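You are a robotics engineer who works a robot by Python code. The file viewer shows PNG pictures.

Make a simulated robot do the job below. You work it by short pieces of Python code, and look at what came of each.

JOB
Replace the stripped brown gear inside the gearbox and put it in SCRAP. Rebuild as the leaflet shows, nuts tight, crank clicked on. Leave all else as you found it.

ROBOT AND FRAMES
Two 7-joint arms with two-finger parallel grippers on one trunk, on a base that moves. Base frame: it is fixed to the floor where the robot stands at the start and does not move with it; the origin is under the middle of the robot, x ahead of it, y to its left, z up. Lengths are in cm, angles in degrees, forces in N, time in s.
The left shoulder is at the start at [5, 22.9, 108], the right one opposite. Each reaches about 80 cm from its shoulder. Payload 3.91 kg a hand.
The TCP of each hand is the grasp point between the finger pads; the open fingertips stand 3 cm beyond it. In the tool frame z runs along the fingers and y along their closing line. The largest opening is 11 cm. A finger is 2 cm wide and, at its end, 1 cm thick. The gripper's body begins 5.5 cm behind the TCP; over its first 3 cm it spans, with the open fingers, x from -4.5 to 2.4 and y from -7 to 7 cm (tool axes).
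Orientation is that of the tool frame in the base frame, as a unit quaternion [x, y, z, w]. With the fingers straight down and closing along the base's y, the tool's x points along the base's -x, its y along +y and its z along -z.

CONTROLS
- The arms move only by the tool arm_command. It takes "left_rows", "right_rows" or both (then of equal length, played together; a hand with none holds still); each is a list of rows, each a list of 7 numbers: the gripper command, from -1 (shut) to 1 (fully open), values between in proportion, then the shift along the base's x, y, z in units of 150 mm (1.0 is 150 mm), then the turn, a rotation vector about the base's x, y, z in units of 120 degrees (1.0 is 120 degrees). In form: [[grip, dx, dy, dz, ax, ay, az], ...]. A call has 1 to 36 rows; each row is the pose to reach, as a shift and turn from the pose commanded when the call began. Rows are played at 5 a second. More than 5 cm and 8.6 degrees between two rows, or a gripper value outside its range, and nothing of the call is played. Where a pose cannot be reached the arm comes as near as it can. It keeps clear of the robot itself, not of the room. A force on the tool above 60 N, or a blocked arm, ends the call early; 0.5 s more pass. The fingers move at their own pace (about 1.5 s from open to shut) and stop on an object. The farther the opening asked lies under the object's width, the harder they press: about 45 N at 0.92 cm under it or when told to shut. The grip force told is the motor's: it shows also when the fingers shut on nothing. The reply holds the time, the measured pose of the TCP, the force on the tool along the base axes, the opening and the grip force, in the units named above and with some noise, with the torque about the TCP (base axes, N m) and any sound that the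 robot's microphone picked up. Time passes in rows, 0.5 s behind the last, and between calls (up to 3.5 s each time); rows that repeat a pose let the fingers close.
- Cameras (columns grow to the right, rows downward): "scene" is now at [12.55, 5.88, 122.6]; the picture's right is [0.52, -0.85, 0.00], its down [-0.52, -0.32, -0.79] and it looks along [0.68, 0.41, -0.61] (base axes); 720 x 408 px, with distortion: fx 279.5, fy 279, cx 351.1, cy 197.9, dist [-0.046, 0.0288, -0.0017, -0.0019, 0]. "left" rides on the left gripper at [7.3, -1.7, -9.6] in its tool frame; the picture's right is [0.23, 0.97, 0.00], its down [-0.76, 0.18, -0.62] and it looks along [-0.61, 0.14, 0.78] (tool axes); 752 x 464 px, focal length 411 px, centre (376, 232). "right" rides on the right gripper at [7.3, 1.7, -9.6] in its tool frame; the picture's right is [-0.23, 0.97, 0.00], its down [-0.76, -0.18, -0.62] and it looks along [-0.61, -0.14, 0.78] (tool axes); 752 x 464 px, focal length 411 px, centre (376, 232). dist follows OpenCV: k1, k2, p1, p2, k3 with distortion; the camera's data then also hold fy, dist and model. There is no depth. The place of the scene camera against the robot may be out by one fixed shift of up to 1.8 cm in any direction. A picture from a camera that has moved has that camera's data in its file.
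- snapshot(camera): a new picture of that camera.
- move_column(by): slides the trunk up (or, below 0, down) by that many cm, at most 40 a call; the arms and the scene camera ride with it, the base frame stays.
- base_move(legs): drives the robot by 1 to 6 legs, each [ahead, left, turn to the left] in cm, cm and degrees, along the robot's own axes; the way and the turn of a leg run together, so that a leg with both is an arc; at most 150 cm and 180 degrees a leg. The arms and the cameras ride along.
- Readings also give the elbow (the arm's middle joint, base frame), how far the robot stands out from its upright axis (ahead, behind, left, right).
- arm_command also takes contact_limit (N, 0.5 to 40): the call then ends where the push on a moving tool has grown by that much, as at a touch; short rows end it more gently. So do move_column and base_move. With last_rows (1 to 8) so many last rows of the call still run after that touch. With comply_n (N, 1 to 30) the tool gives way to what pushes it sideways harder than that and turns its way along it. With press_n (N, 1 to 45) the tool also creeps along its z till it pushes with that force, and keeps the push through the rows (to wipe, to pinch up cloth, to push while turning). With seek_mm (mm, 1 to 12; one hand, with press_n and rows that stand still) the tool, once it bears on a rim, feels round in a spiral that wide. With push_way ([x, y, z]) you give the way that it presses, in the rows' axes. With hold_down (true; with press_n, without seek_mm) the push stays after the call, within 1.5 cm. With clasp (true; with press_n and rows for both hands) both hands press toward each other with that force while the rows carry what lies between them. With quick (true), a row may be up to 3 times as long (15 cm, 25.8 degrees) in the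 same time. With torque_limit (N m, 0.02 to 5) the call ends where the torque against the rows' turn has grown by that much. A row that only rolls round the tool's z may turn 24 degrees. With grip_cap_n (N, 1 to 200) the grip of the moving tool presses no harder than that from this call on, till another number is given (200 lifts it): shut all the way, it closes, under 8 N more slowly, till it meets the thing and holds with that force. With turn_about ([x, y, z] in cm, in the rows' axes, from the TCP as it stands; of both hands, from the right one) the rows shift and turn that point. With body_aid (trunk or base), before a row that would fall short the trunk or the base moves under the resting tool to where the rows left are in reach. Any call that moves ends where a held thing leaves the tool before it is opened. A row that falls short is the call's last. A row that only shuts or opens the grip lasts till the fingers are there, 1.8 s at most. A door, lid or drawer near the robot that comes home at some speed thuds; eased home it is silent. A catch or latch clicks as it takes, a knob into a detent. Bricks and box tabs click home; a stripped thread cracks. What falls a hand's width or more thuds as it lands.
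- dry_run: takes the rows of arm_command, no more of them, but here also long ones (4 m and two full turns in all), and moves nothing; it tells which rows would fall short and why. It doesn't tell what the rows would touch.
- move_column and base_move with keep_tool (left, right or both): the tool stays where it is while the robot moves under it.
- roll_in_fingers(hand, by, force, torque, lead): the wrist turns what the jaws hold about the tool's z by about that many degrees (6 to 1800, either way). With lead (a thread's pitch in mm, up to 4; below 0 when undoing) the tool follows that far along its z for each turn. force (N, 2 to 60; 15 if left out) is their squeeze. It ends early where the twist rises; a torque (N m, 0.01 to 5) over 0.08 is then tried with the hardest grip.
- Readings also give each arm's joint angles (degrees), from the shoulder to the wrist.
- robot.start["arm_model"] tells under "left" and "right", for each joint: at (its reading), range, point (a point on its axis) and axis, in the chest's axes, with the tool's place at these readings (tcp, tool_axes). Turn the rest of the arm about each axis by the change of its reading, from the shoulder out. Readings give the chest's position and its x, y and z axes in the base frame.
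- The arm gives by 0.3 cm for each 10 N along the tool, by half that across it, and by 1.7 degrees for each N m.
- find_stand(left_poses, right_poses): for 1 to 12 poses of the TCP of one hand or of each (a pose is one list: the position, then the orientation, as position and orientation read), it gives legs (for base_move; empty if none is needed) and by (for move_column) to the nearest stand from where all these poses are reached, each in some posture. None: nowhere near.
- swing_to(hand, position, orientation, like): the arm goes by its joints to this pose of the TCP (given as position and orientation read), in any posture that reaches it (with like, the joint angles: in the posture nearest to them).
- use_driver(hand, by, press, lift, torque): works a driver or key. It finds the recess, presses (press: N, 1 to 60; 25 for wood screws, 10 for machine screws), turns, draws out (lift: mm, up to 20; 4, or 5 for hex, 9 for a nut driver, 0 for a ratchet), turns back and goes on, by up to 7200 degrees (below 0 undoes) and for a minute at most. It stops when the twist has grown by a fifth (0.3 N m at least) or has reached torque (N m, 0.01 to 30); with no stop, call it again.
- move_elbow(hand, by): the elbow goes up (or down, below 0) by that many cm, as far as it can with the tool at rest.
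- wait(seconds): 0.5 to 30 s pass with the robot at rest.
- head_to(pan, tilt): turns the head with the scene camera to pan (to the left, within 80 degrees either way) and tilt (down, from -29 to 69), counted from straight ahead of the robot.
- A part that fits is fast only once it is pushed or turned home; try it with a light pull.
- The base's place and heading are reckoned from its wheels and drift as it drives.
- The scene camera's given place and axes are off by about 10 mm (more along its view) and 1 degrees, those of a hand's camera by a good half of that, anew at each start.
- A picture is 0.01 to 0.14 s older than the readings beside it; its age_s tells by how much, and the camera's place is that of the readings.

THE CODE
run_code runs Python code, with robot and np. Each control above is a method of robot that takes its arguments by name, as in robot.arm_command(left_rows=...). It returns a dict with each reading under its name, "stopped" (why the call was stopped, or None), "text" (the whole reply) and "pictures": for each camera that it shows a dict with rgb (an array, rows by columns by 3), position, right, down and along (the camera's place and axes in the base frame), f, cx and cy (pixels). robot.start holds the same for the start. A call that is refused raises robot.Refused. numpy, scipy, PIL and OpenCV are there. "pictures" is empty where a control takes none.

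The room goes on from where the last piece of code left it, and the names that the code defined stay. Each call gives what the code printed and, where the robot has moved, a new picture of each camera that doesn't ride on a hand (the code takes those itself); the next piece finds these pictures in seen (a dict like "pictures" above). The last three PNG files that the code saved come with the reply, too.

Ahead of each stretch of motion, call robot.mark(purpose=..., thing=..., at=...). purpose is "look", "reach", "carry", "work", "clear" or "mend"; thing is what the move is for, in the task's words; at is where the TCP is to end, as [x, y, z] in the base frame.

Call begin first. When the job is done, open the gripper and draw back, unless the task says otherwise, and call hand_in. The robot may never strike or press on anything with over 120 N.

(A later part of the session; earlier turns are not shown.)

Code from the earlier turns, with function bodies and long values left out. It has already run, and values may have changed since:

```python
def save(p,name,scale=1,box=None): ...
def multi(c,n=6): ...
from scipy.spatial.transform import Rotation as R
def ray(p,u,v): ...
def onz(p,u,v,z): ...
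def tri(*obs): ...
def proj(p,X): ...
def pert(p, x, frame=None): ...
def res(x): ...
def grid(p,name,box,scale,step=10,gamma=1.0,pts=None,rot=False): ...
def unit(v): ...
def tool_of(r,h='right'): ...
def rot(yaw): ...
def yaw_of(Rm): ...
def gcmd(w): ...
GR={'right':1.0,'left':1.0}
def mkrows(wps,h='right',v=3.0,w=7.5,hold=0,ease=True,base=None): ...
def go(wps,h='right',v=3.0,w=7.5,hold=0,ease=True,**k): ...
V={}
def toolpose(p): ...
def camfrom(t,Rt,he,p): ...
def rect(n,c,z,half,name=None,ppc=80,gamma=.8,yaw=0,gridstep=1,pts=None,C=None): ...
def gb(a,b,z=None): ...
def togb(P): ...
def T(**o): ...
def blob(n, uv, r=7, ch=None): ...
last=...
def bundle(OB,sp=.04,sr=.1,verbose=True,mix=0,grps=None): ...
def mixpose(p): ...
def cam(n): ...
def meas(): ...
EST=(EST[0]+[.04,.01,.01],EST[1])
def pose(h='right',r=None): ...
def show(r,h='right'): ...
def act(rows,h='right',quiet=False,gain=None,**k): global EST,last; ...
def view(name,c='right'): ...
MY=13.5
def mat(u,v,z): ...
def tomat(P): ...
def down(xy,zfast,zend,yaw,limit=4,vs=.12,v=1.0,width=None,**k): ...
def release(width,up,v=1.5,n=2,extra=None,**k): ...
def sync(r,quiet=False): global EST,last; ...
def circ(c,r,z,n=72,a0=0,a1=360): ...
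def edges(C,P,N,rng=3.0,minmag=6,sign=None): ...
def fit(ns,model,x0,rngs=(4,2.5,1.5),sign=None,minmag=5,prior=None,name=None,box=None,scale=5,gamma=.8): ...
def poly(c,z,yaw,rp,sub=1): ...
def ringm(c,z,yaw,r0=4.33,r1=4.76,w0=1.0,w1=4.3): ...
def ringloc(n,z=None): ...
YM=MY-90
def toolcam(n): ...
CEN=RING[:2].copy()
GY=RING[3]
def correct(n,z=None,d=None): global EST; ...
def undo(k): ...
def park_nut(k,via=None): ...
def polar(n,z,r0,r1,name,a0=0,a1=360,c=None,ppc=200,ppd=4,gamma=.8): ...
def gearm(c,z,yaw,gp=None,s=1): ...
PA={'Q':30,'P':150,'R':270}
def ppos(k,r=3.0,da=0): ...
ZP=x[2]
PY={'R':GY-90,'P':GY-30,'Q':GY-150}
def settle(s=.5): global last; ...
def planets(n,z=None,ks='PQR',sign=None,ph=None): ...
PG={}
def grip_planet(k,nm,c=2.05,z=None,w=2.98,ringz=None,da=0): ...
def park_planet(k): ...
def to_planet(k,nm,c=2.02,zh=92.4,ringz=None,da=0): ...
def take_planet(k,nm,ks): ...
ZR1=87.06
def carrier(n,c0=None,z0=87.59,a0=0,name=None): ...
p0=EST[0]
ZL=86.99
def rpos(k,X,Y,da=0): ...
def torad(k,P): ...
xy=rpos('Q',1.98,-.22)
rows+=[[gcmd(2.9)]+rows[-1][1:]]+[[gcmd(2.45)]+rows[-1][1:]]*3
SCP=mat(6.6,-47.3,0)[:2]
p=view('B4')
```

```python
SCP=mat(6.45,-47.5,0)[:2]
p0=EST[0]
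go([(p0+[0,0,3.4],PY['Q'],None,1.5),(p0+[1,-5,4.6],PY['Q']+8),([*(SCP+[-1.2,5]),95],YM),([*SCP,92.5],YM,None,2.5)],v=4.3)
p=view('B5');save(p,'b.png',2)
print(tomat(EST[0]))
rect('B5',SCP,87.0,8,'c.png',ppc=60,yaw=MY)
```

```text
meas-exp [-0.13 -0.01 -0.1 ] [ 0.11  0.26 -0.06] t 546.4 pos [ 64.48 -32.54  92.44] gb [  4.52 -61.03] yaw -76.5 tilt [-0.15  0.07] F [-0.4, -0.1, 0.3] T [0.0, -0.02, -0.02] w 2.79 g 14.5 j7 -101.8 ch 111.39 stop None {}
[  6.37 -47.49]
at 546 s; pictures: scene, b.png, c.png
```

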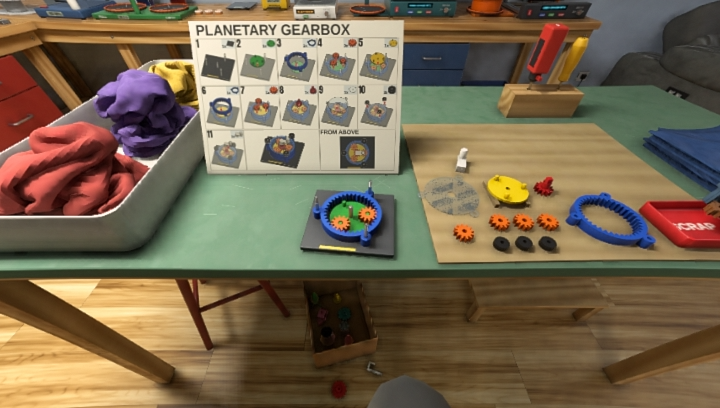

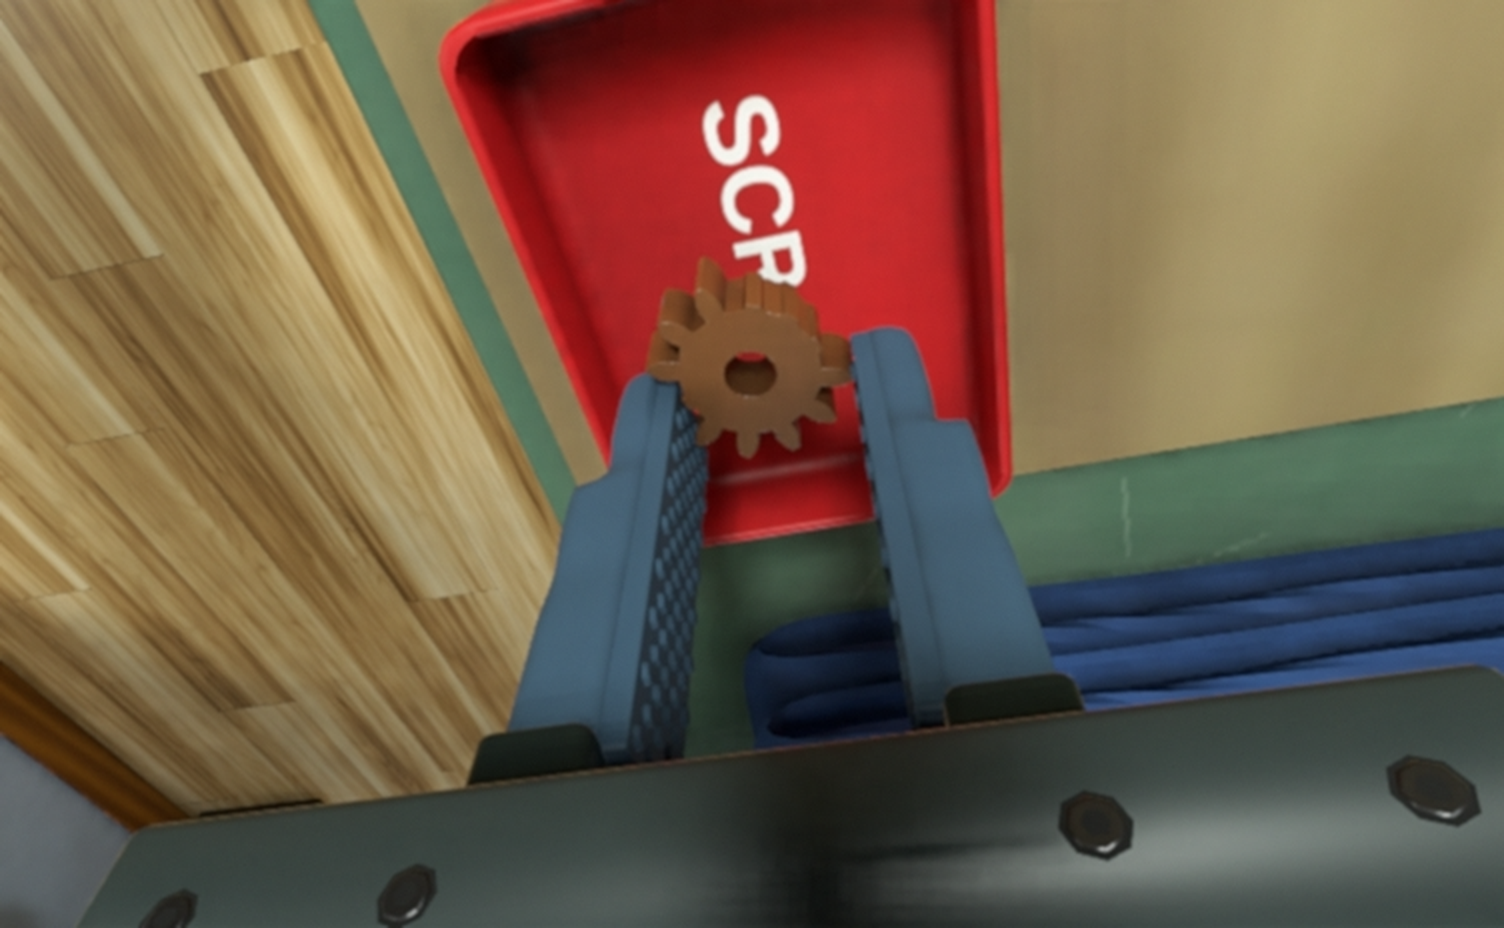

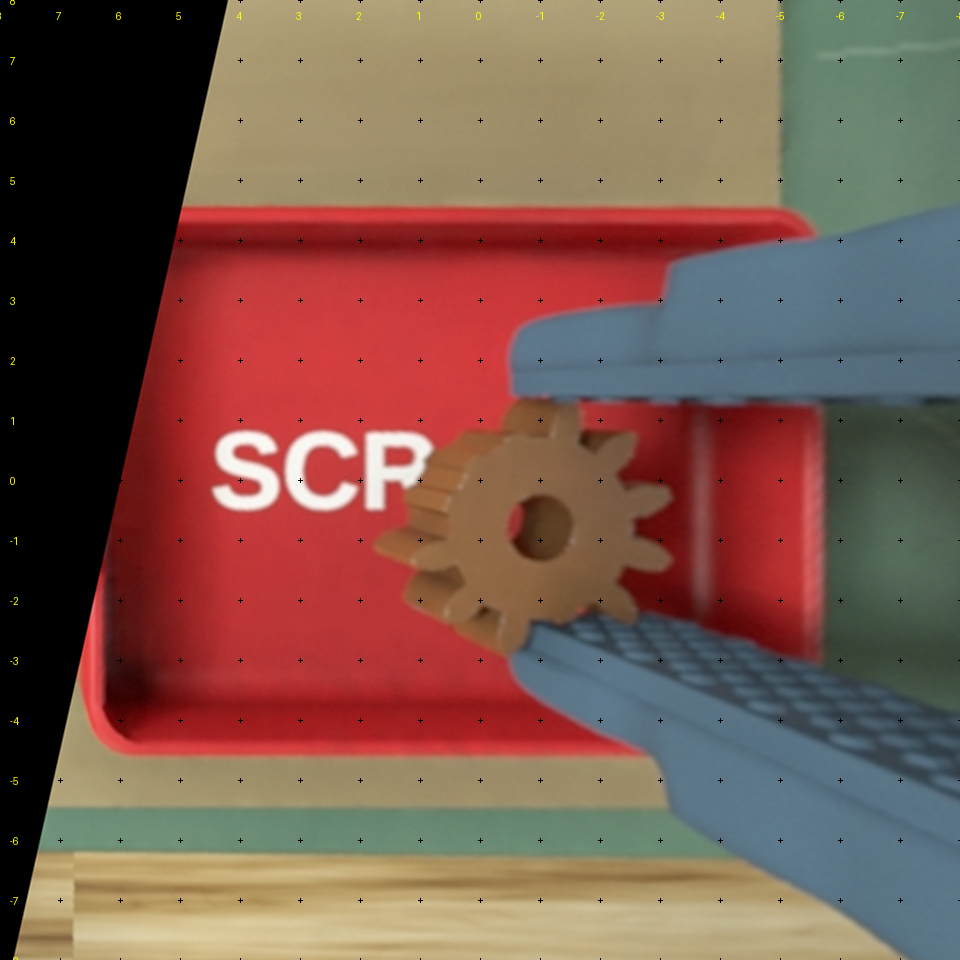

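```python
r=down(SCP,88.7,87.7,YM,limit=2.5,v=1.3)
assert r['stopped']
robot.mark(purpose='clear',thing='brown gear',at=list(EST[0]+[0,0,4]))
act(release(3.5,4.0,v=1.6));p=view('B6');save(p,'b.png')
x,q=fit(['C6','C7'],lambda x:gearm(x[:2],x[2],x[3]),[53.9,7.7,85.9,14],rngs=(3,2,1.5),sign=[-1,.3,1],minmag=2);print('spare',x,q)
def tx(yaw): return -np.array([np.cos(np.radians(yaw)),np.sin(np.radians(yaw))])
yw=x[3]+15-120;xy=x[:2]-1.0*tx(yw)
robot.mark(purpose='reach',thing='spare orange gear',at=[*xy,88.0])
p0=EST[0]
go([(p0+[-1,5,2],YM,3.9),([*(xy+[1,-4]),93.5],yw),([*xy,89.6],yw,3.9,1.8)],v=4.3,hold=3)
p=view('E1');save(p,'a.png',2)
x,q=fit('E1',lambda x:gearm(x[:2],x[2],x[3]),x,rngs=(4,2,1.5),sign=[-1,-.3,.3],minmag=2,name='c.png');print('spare',x,q)
```

```text
meas-exp [0.09 0.03 0.66] [ 0.14  0.21 -0.08] t 549.5 pos [ 64.65 -32.51  88.36] gb [  4.69 -61.02] yaw -76.6 tilt [-0.21  0.14] F [0.2, 0.0, -0.1] T [0.05, 0.0, 0.01] w 2.79 g 14.9 j7 -102.2 ch 111.25 stop stopped in row 9 (right hand): the force on the tool changed by as much as was asked; the commanded pose now lies on the row's line, as far along as the tool got {'stopped in row 9 (right hand)': "the force on the tool changed by as much as was asked; the commanded pose now lies on the row's line, as far along as the tool got"}
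meas-exp [-0.02  0.02 -0.09] [ 0.   -0.05  0.03] t 551.6 pos [ 64.64 -32.5   92.33] gb [  4.68 -61.02] yaw -76.6 tilt [-0.2   0.14] F [0.2, -0.2, -0.6] T [-0.02, 0.0, -0.01] w 3.5 g 0.0 j7 -101.9 ch 111.25 stop None {}
spare [54.2036266   8.0281423  86.32064514 13.48424512] (82, 0.5)
meas-exp [-0.09 -0.07  0.02] [-0.47 -0.19  0.03] t 555.1 pos [54.12  6.99 89.61] gb [ -1.2  -20.58] yaw -91.5 tilt [ 0.12 -0.28] F [-0.5, 0.4, -0.7] T [0.02, 0.03, 0.02] w 3.9 g 0.1 j7 -15.1 ch 111.64 stop None {'right_mean force': [0.3, 0.04, 0.03]}
spare [53.95970668  7.79487962 86.18493351 13.60051188] (41, 0.28)
at 555 s; pictures: scene, b.png, a.png, c.png
```

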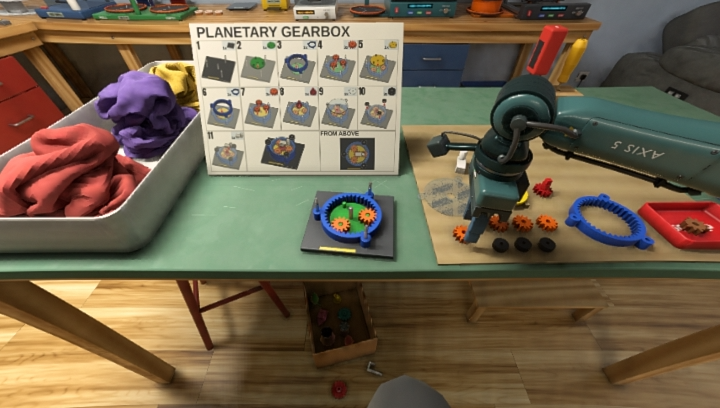

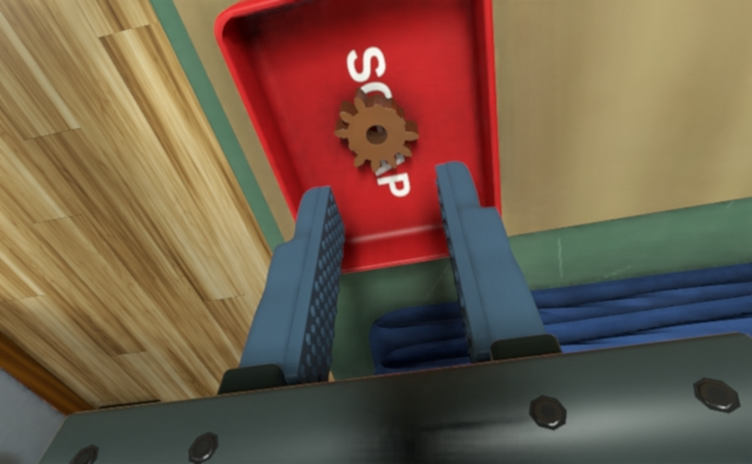

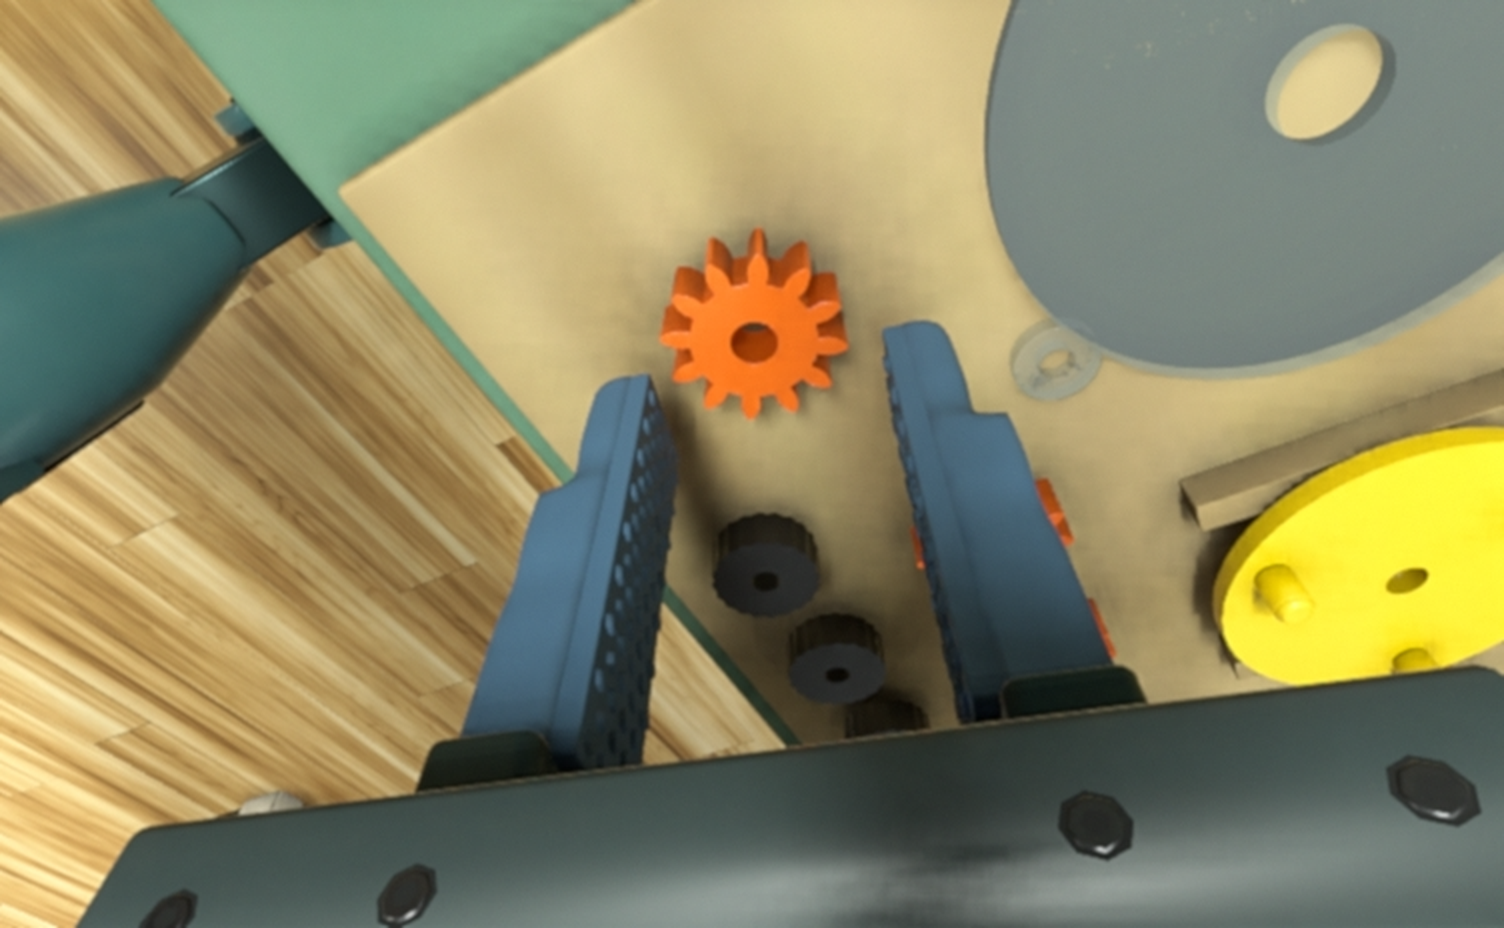

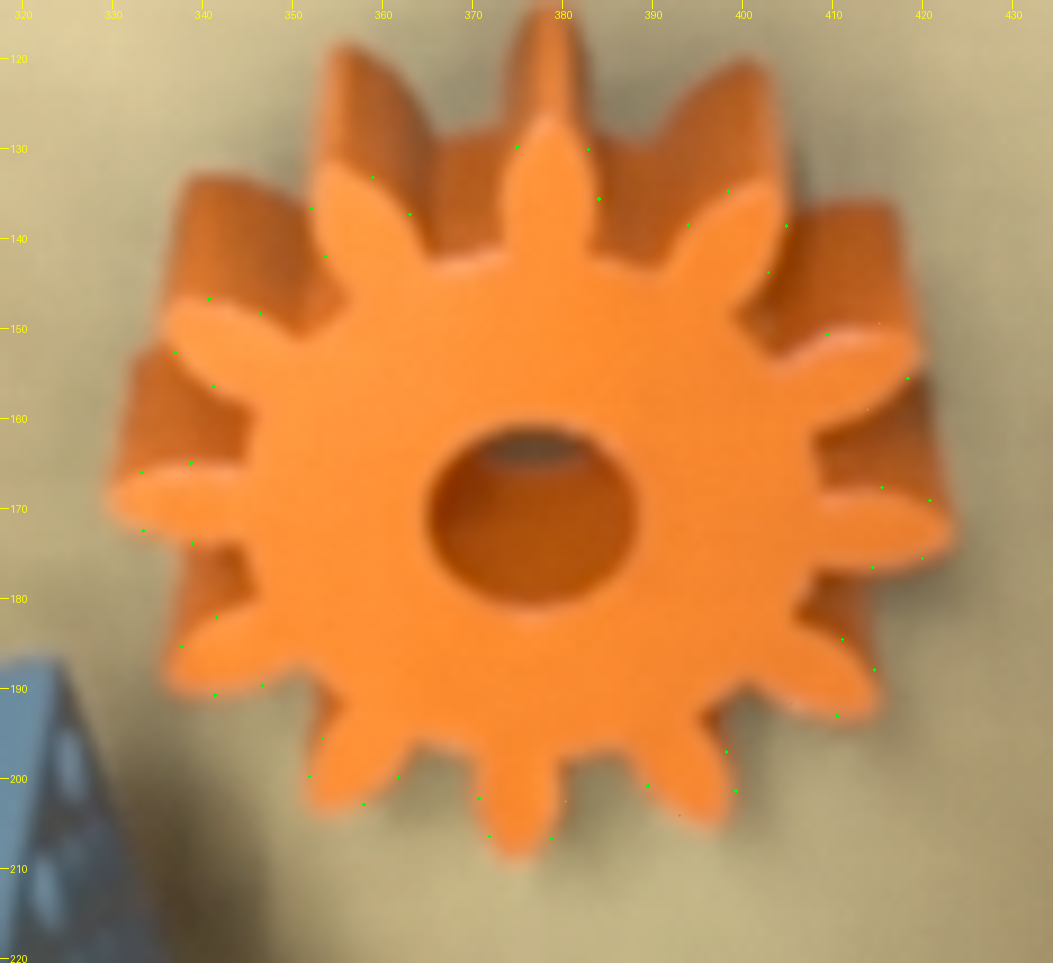

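```python
ZG=85.90;OS=[-1,-.3,.3]
def gearfit(n,c,z,ph,sign=None,name=None):
    best=None
    for dph in (0,-5,5):
        x,q=fit(n,lambda x:gearm(x[:2],z,x[2]),[c[0],c[1],ph+dph],rngs=(4,2.5,1.5),sign=sign or OS,minmag=2)
        if best is None or q[0]-20*q[1]>best[1][0]-20*best[1][1]: best=(x,q)
    x,q=fit(n,lambda x:gearm(x[:2],z,x[2]),best[0],rngs=(1.5,),sign=sign or OS,minmag=2,name=name)
    return x,q
def inhand(n,x):
    t,Rt=V[n]['pose'];d=Rt.T@(np.array([x[0],x[1],0])-[t[0],t[1],0]);return d[:2].round(3),round((x[2]-yaw_of(Rt))%30,2)
x,q=gearfit('E1',[53.9,7.7],ZG,13.6);print(x,q)
yw=x[2]+15-120;xy=x[:2]-0.98*tx(yw)
r=go([([*xy,88.9],yw,3.9,.3),([*xy,88.02],yw,3.8,.3)],ease=False,hold=2,contact_limit=3)
view('E2');x,q=gearfit('E2',x[:2],ZG,x[2]);print(x,q,inhand('E2',x))
yw=x[2]+15-120;xy=x[:2]-0.98*tx(yw)
rows=mkrows([([*xy,EST[0][2]],yw,3.6)],ease=False);rows+=[[gcmd(3.3)]+rows[-1][1:]]+[[gcmd(2.9)]+rows[-1][1:]]*3
act(rows)
p=view('E3');x,q=gearfit('E3',x[:2],ZG,x[2],name='b.png');print(x,q,inhand('E3',x));save(p,'a.png',2)
E3z=EST[0][2]
for n,k in (('T6b','P'),('T8b','Q'),('T3','R')): print(n,inhand(n,PG[k][2]),V[n]['pose'][0][2]-ZP)
print(E3z-ZG)
```

```text
[53.90551895  7.63430382 13.36583   ] (48, 0.22)
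meas-exp [-0.14 -0.1   0.01] [ 0.04 -0.08  0.13] t 556.9 pos [53.84  6.62 88.02] gb [ -1.52 -20.9 ] yaw -91.6 tilt [0.02 0.01] F [-1.0, -0.2, 0.3] T [-0.01, 0.0, 0.02] w 3.9 g 0.1 j7 -15.5 ch 111.64 stop None {'right_mean force': [0.04, -0.21, -0.27]}
[53.87640157  7.69215406 13.23988967] (48, 0.24) (array([1.069, 0.011]), np.float64(14.83))
meas-exp [ 0.03  0.02 -0.04] [ 0.07 -0.02 -0.3 ] t 558.3 pos [53.85  6.72 88.01] gb [ -1.49 -20.81] yaw -91.9 tilt [0.01 0.02] F [-0.7, 0.5, -0.3] T [0.0, -0.03, 0.0] w 3.21 g 13.7 j7 -15.0 ch 111.64 stop None {'right_mean force': [0.0, -0.18, 0.27]}
[53.86847182  7.68952066 13.49891685] (48, 0.25) (array([ 0.971, -0.018]), np.float64(15.35))
T6b (array([ 0.979, -0.014]), np.float64(14.5)) 2.1152833801496485
T8b (array([ 0.948, -0.029]), np.float64(16.03)) 2.0128300552330955
T3 (array([-0.992, -0.007]), np.float64(15.96)) 2.071797649458503
2.1100742692661356
at 558 s; pictures: scene, b.png, a.png
```

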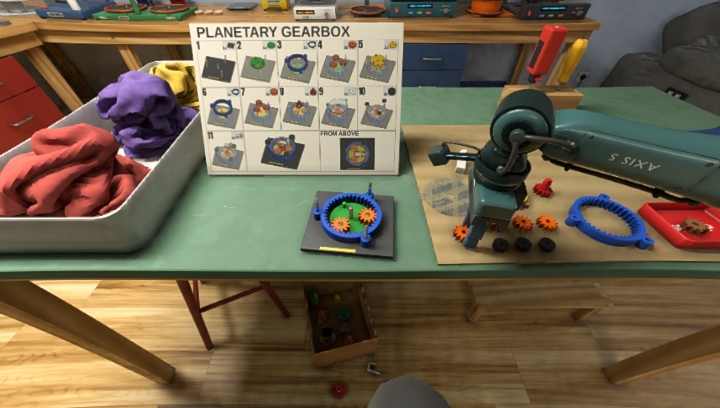

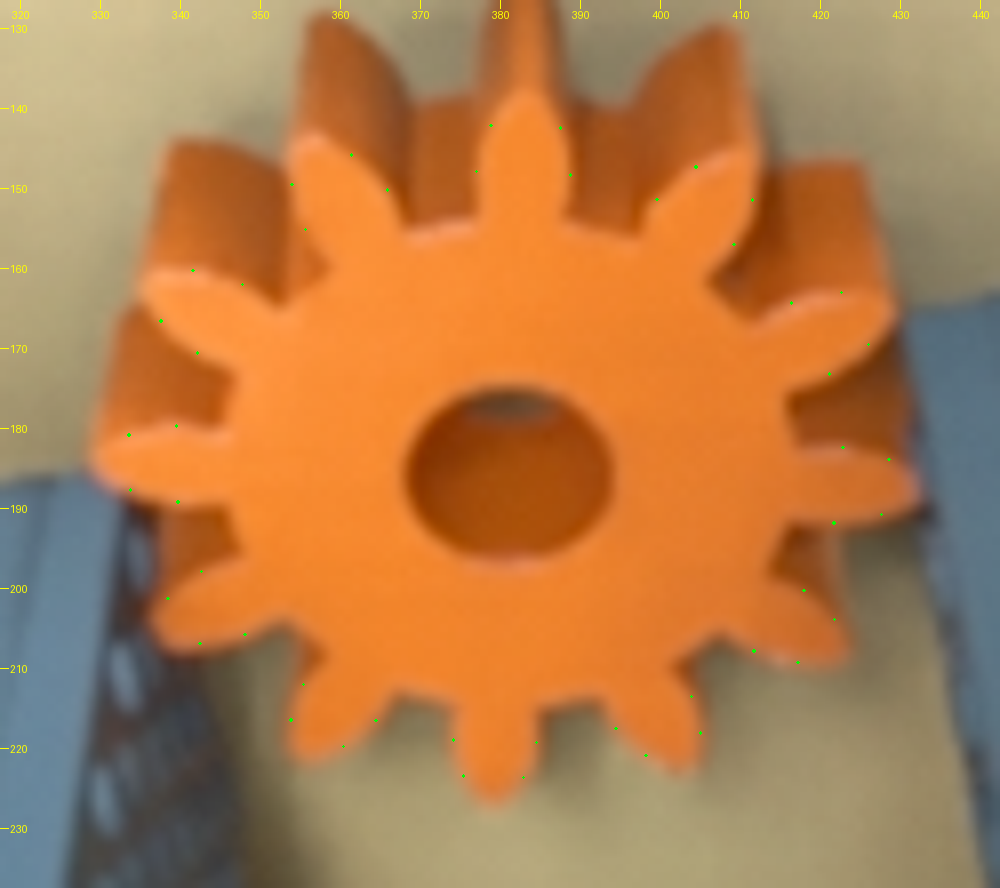

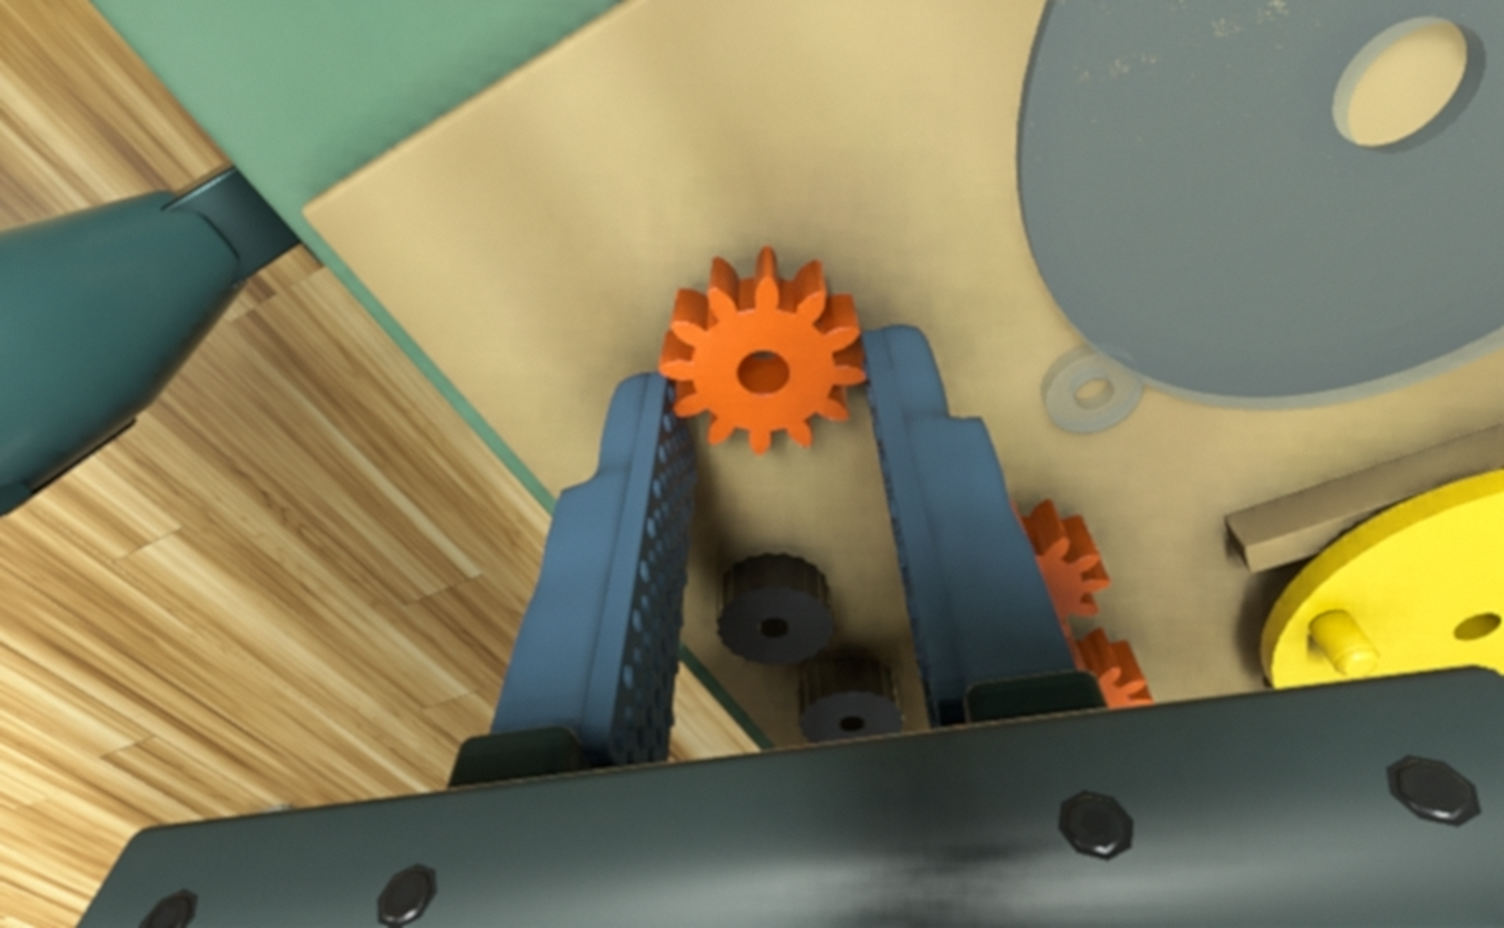

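```python
IH=(np.array([.971,-.018]),15.35,2.11)
def tcp_for(c,ph,IH,yaw0):
    yw=ph-IH[1];yw+=30*np.round((yaw0-yw)/30)
    return np.array(c[:2])-(rot(yw).as_matrix()[:2,:2]@IH[0]),yw
xy,yw=tcp_for(gb(2.62,1.51),GY+15.2,IH,PY['Q']);print(torad('Q',xy),yw)
robot.mark(purpose='carry',thing='new orange gear',at=[*xy,89.1])
p0=EST[0];y0=yaw_of(EST[1].as_matrix())
go([(p0+[0,0,2.5],y0,None,1.5),(p0+[0,3,6],y0-8),([*(xy+[0,-9]),95.5],yw+15),([*(xy+[0,-1.5]),95.3],yw),([*xy,94],yw,None,1.5)],v=3.5,hold=3)
p=view('E4');correct('E4',ZR1);show(last);save(p,'a.png',2);planets('E4',ZL,'PR')
rect('E4',CEN,86.85,5.5,'c.png',ppc=100,yaw=GY+30,gamma=.8)
```

```text
[ 2.06 -0.02] -143.50436504547864
meas-exp [-0.1   0.03  0.  ] [-0.06  0.   -0.18] t 561.7 pos [54.53 28.79 94.  ] gb [1.73 1.04] yaw -143.6 tilt [-0.   -0.03] F [0.2, 0.8, -0.6] T [-0.01, 0.0, 0.02] w 3.21 g 13.2 j7 43.4 ch 111.64 stop None {'right_mean force': [0.4, -0.16, -0.14]}
corr [-0.16  -0.058 -0.124  0.466] (114, 0.11)
t 561.7 pos [54.69 28.85 94.13] gb [1.89 1.07] yaw -143.6 tilt [-0.   -0.03] F [0.2, 0.8, -0.6] T [-0.01, 0.0, 0.02] w 3.21 g 13.2 j7 43.4 ch 111.64 stop None {'right_mean force': [0.4, -0.16, -0.14]}
P [-2.7   1.53] phase 17.5 (25, 0.58); R [ 0.   -2.98] phase 15.6 (28, 0.52);
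at 562 s; pictures: scene, a.png, c.png
```

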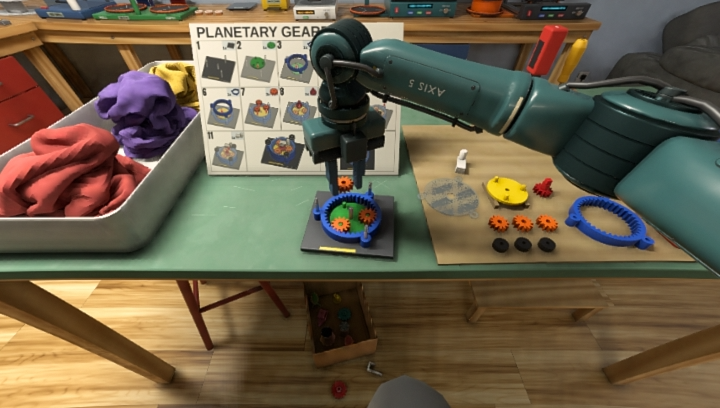

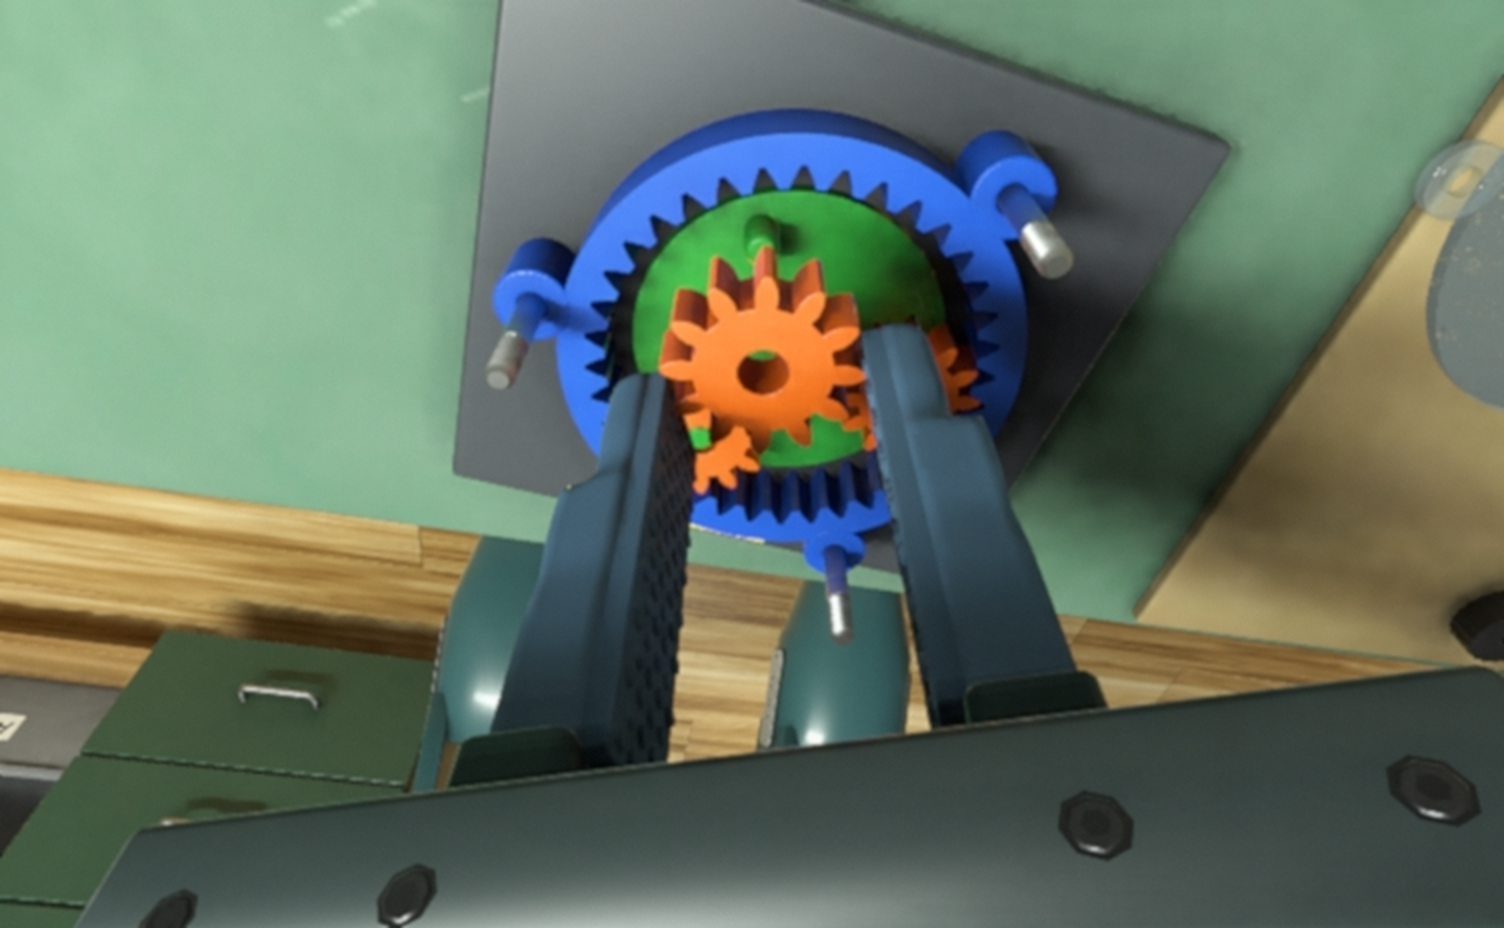

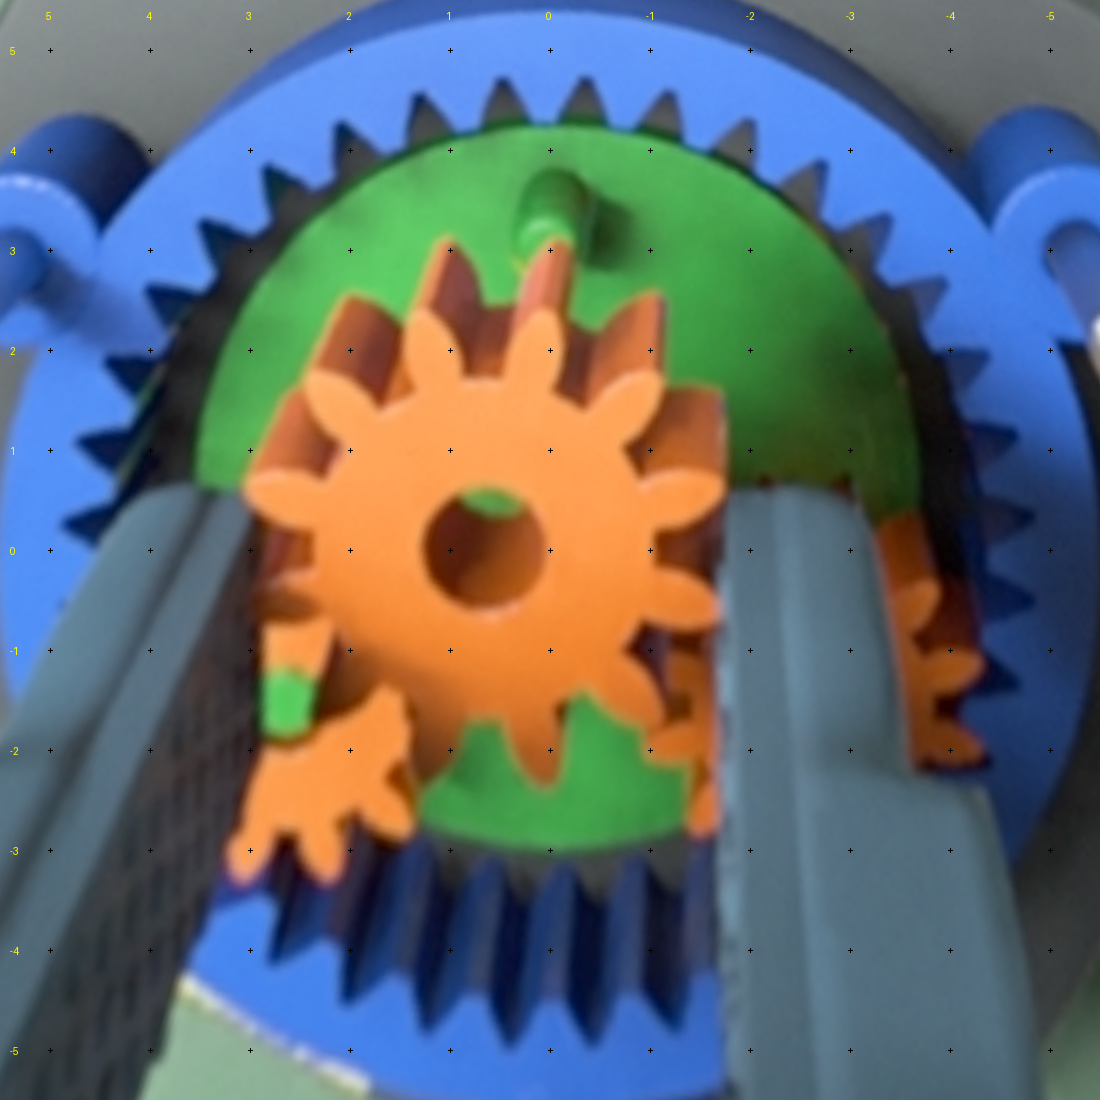

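```python
def correct(n,z=None,d=None,quiet=False):
    global EST
    if d is None: d,q=ringloc(n,z);print('corr',d.round(3),q)
    t,Rt=V[n]['pose'];Rz=R.from_euler('z',-d[3],degrees=True);c3=np.r_[CEN,0]
    f=lambda t:Rz.apply(t-d[:3]-c3)+c3
    V[n]['pose']=(f(t),Rz.as_matrix()@Rt);EST=(f(EST[0]),Rz*EST[1])
correct('E4',ZR1)
xy,yw=tcp_for(rpos('Q',3.02,0),GY+15.0,IH,PY['Q'])
r=go([([*xy,91.6],yw,None,1),([*xy,90.75],yw,None,.4)],ease=False,hold=4)
view('E5');correct('E5',ZR1);print(torad('Q',EST[0]),torad('Q',xy),EST[0][2],yaw_of(EST[1].as_matrix())-yw)
x,q=gearfit('E5',rpos('Q',3,0),EST[0][2]-IH[2],GY+15);print(torad('Q',x),x[2]-GY,q,inhand('E5',x))
```

```text
corr [-0.    -0.    -0.     0.466] (114, 0.11)
meas-exp [-0.02 -0.01 -0.02] [-0.09 -0.01  0.42] t 563.5 pos [54.58 28.77 90.74] gb [1.78 1.01] yaw -143.6 tilt [ 0.   -0.03] F [-0.3, -0.1, 0.3] T [0.02, -0.01, -0.01] w 3.21 g 14.2 j7 42.8 ch 111.64 stop None {'right_mean force': [0.0, 0.2, 0.01]}
corr [-0.007 -0.054  0.034  0.076] (110, 0.15)
[2.08 0.02] [ 2.05 -0.02] 90.71059797880939 0.04937157269102954
[3.04 0.03] 15.137895254711637 (46, 0.39) (array([ 0.965, -0.015]), np.float64(15.44))
at 564 s; pictures: scene
```

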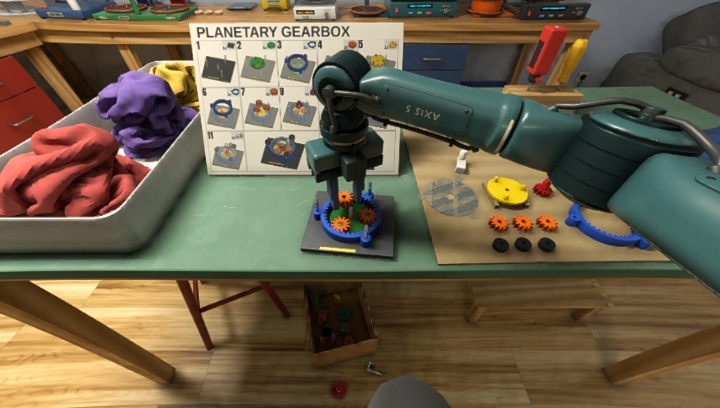

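```python
r=go([([*xy,90.5],yw,None,.1),([*xy,89.8],yw,None,.12),([*xy,88.85],yw,None,.18)],ease=False,contact_limit=3)
p=view('E6');correct('E6',ZR1);print(torad('Q',EST[0]),EST[0][2]);save(p,'a.png',2)
x,q=gearfit('E6',rpos('Q',3,0),EST[0][2]-IH[2],GY+15);print(torad('Q',x),x[2]-GY,q,inhand('E6',x))
```

```text
meas-exp [-0.13 -0.19  0.26] [-0.1   0.05  0.43] t 567.0 pos [54.45 28.59 89.11] gb [1.63 0.84] yaw -143.3 tilt [-0.05 -0.1 ] F [0.3, -0.3, 0.0] T [-0.01, 0.0, 0.0] w 3.21 g 13.5 j7 42.6 ch 111.64 stop stopped in row 14 (right hand): the force on the tool changed by as much as was asked; the commanded pose now lies on the row's line, as far along as the tool got {'stopped in row 14 (right hand)': "the force on the tool changed by as much as was asked; the commanded pose now lies on the row's line, as far along as the tool got"}
corr [-0.122 -0.127 -0.01   0.219] (105, 0.15)
[ 2.01 -0.06] 89.12202132966998
[ 2.97 -0.05] 15.245286881935943 (47, 0.44) (array([ 0.963, -0.017]), np.float64(15.39))
at 567 s; pictures: scene, a.png
```

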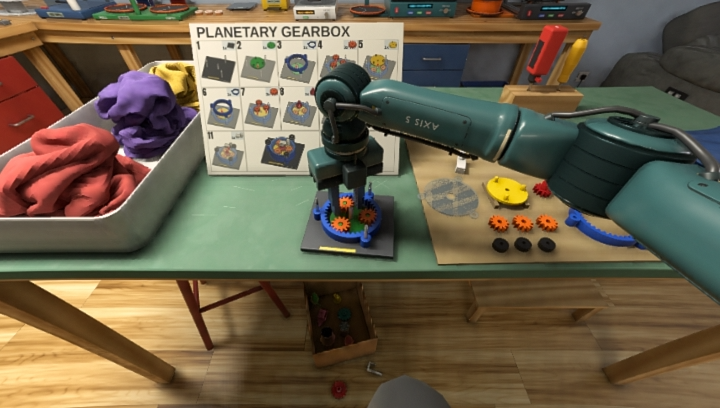

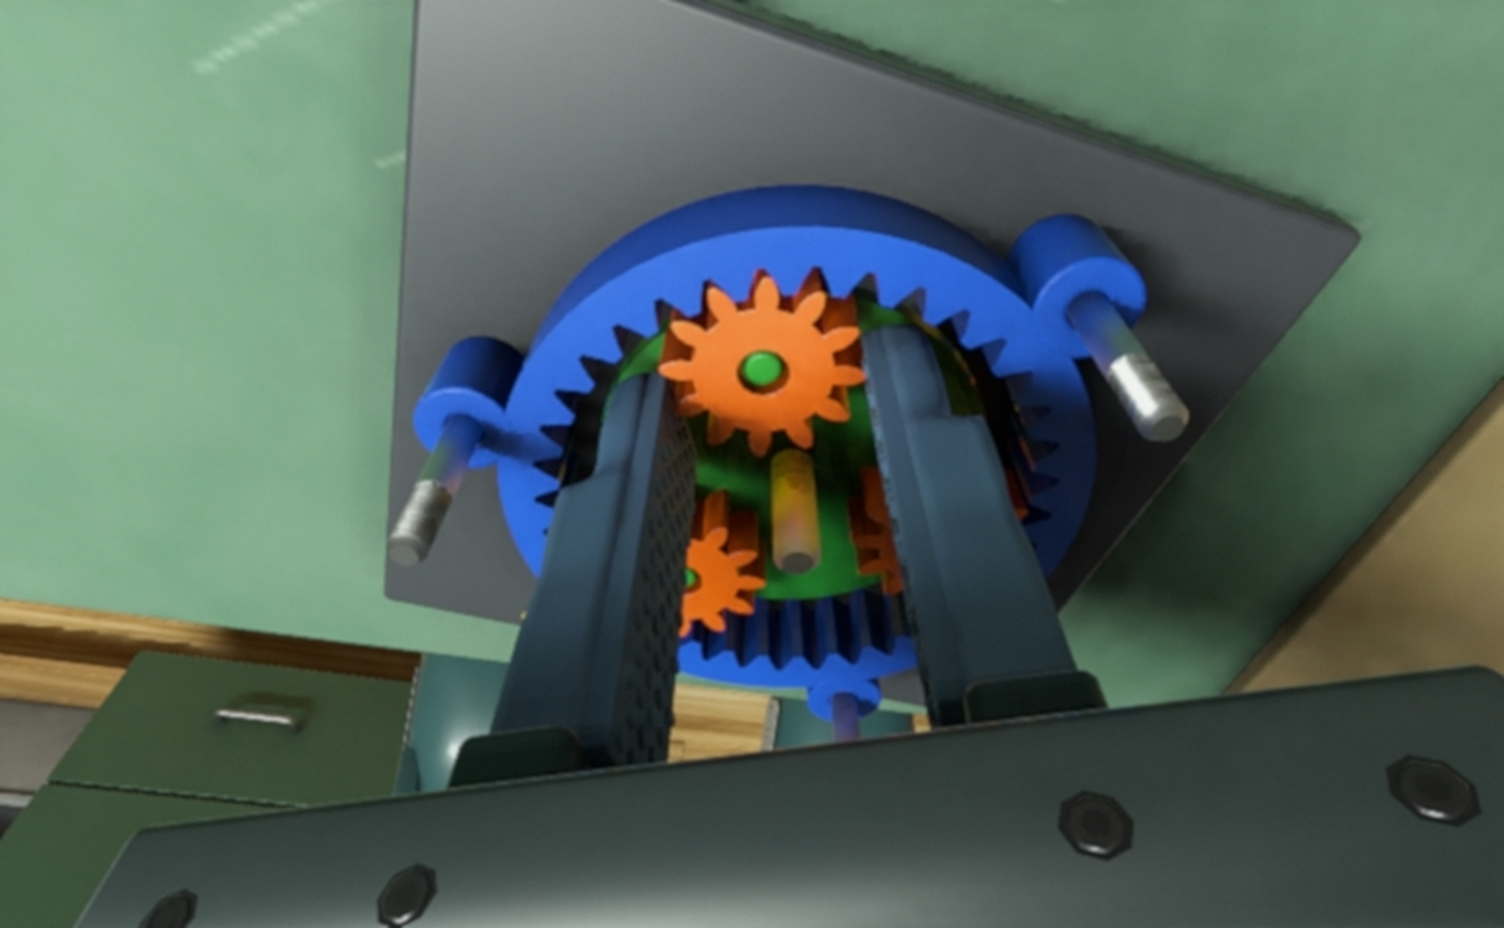

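```python
robot.mark(purpose='clear',thing='new orange gear',at=list(EST[0]+[0,0,4.5]))
p0,R0_=EST
rows=[[gcmd(3.7),0,0,0,0,0,0]]*2;GR['right']=gcmd(3.7)
rows+=mkrows([(p0+[0,0,1.2],R0_,3.7,.8),(p0+[0,0,4.3],R0_,4.2,1.5),(p0+[1,-3,6],PY['Q']+25,8.3,2.5)],hold=2)
act(rows)
p=view('E7');correct('E7',ZR1);save(p,'a.png',2);LOW=planets('E7',ZL)
rect('E7',CEN,ZL,5.5,'c.png',ppc=100,yaw=GY,gamma=.8)
```

```text
meas-exp [-0.1   0.02 -0.09] [ 0.22 -0.18  0.23] t 569.9 pos [55.52 25.72 95.07] gb [ 2.36 -2.13] yaw -118.2 tilt [0.11 0.14] F [-0.3, 0.3, -0.4] T [0.02, 0.02, 0.0] w 8.29 g 0.0 j7 17.2 ch 111.64 stop None {'right_mean force': [0.18, -0.18, 0.08]}
corr [-0.015 -0.072 -0.15   0.213] (143, 0.11)
P [-2.6   1.53] phase 14.6 (48, 0.54); Q [2.59 1.44] phase 15.3 (48, 0.43); R [-0.07 -3.02] phase 16.3 (48, 0.52);
at 570 s; pictures: scene, a.png, c.png
```

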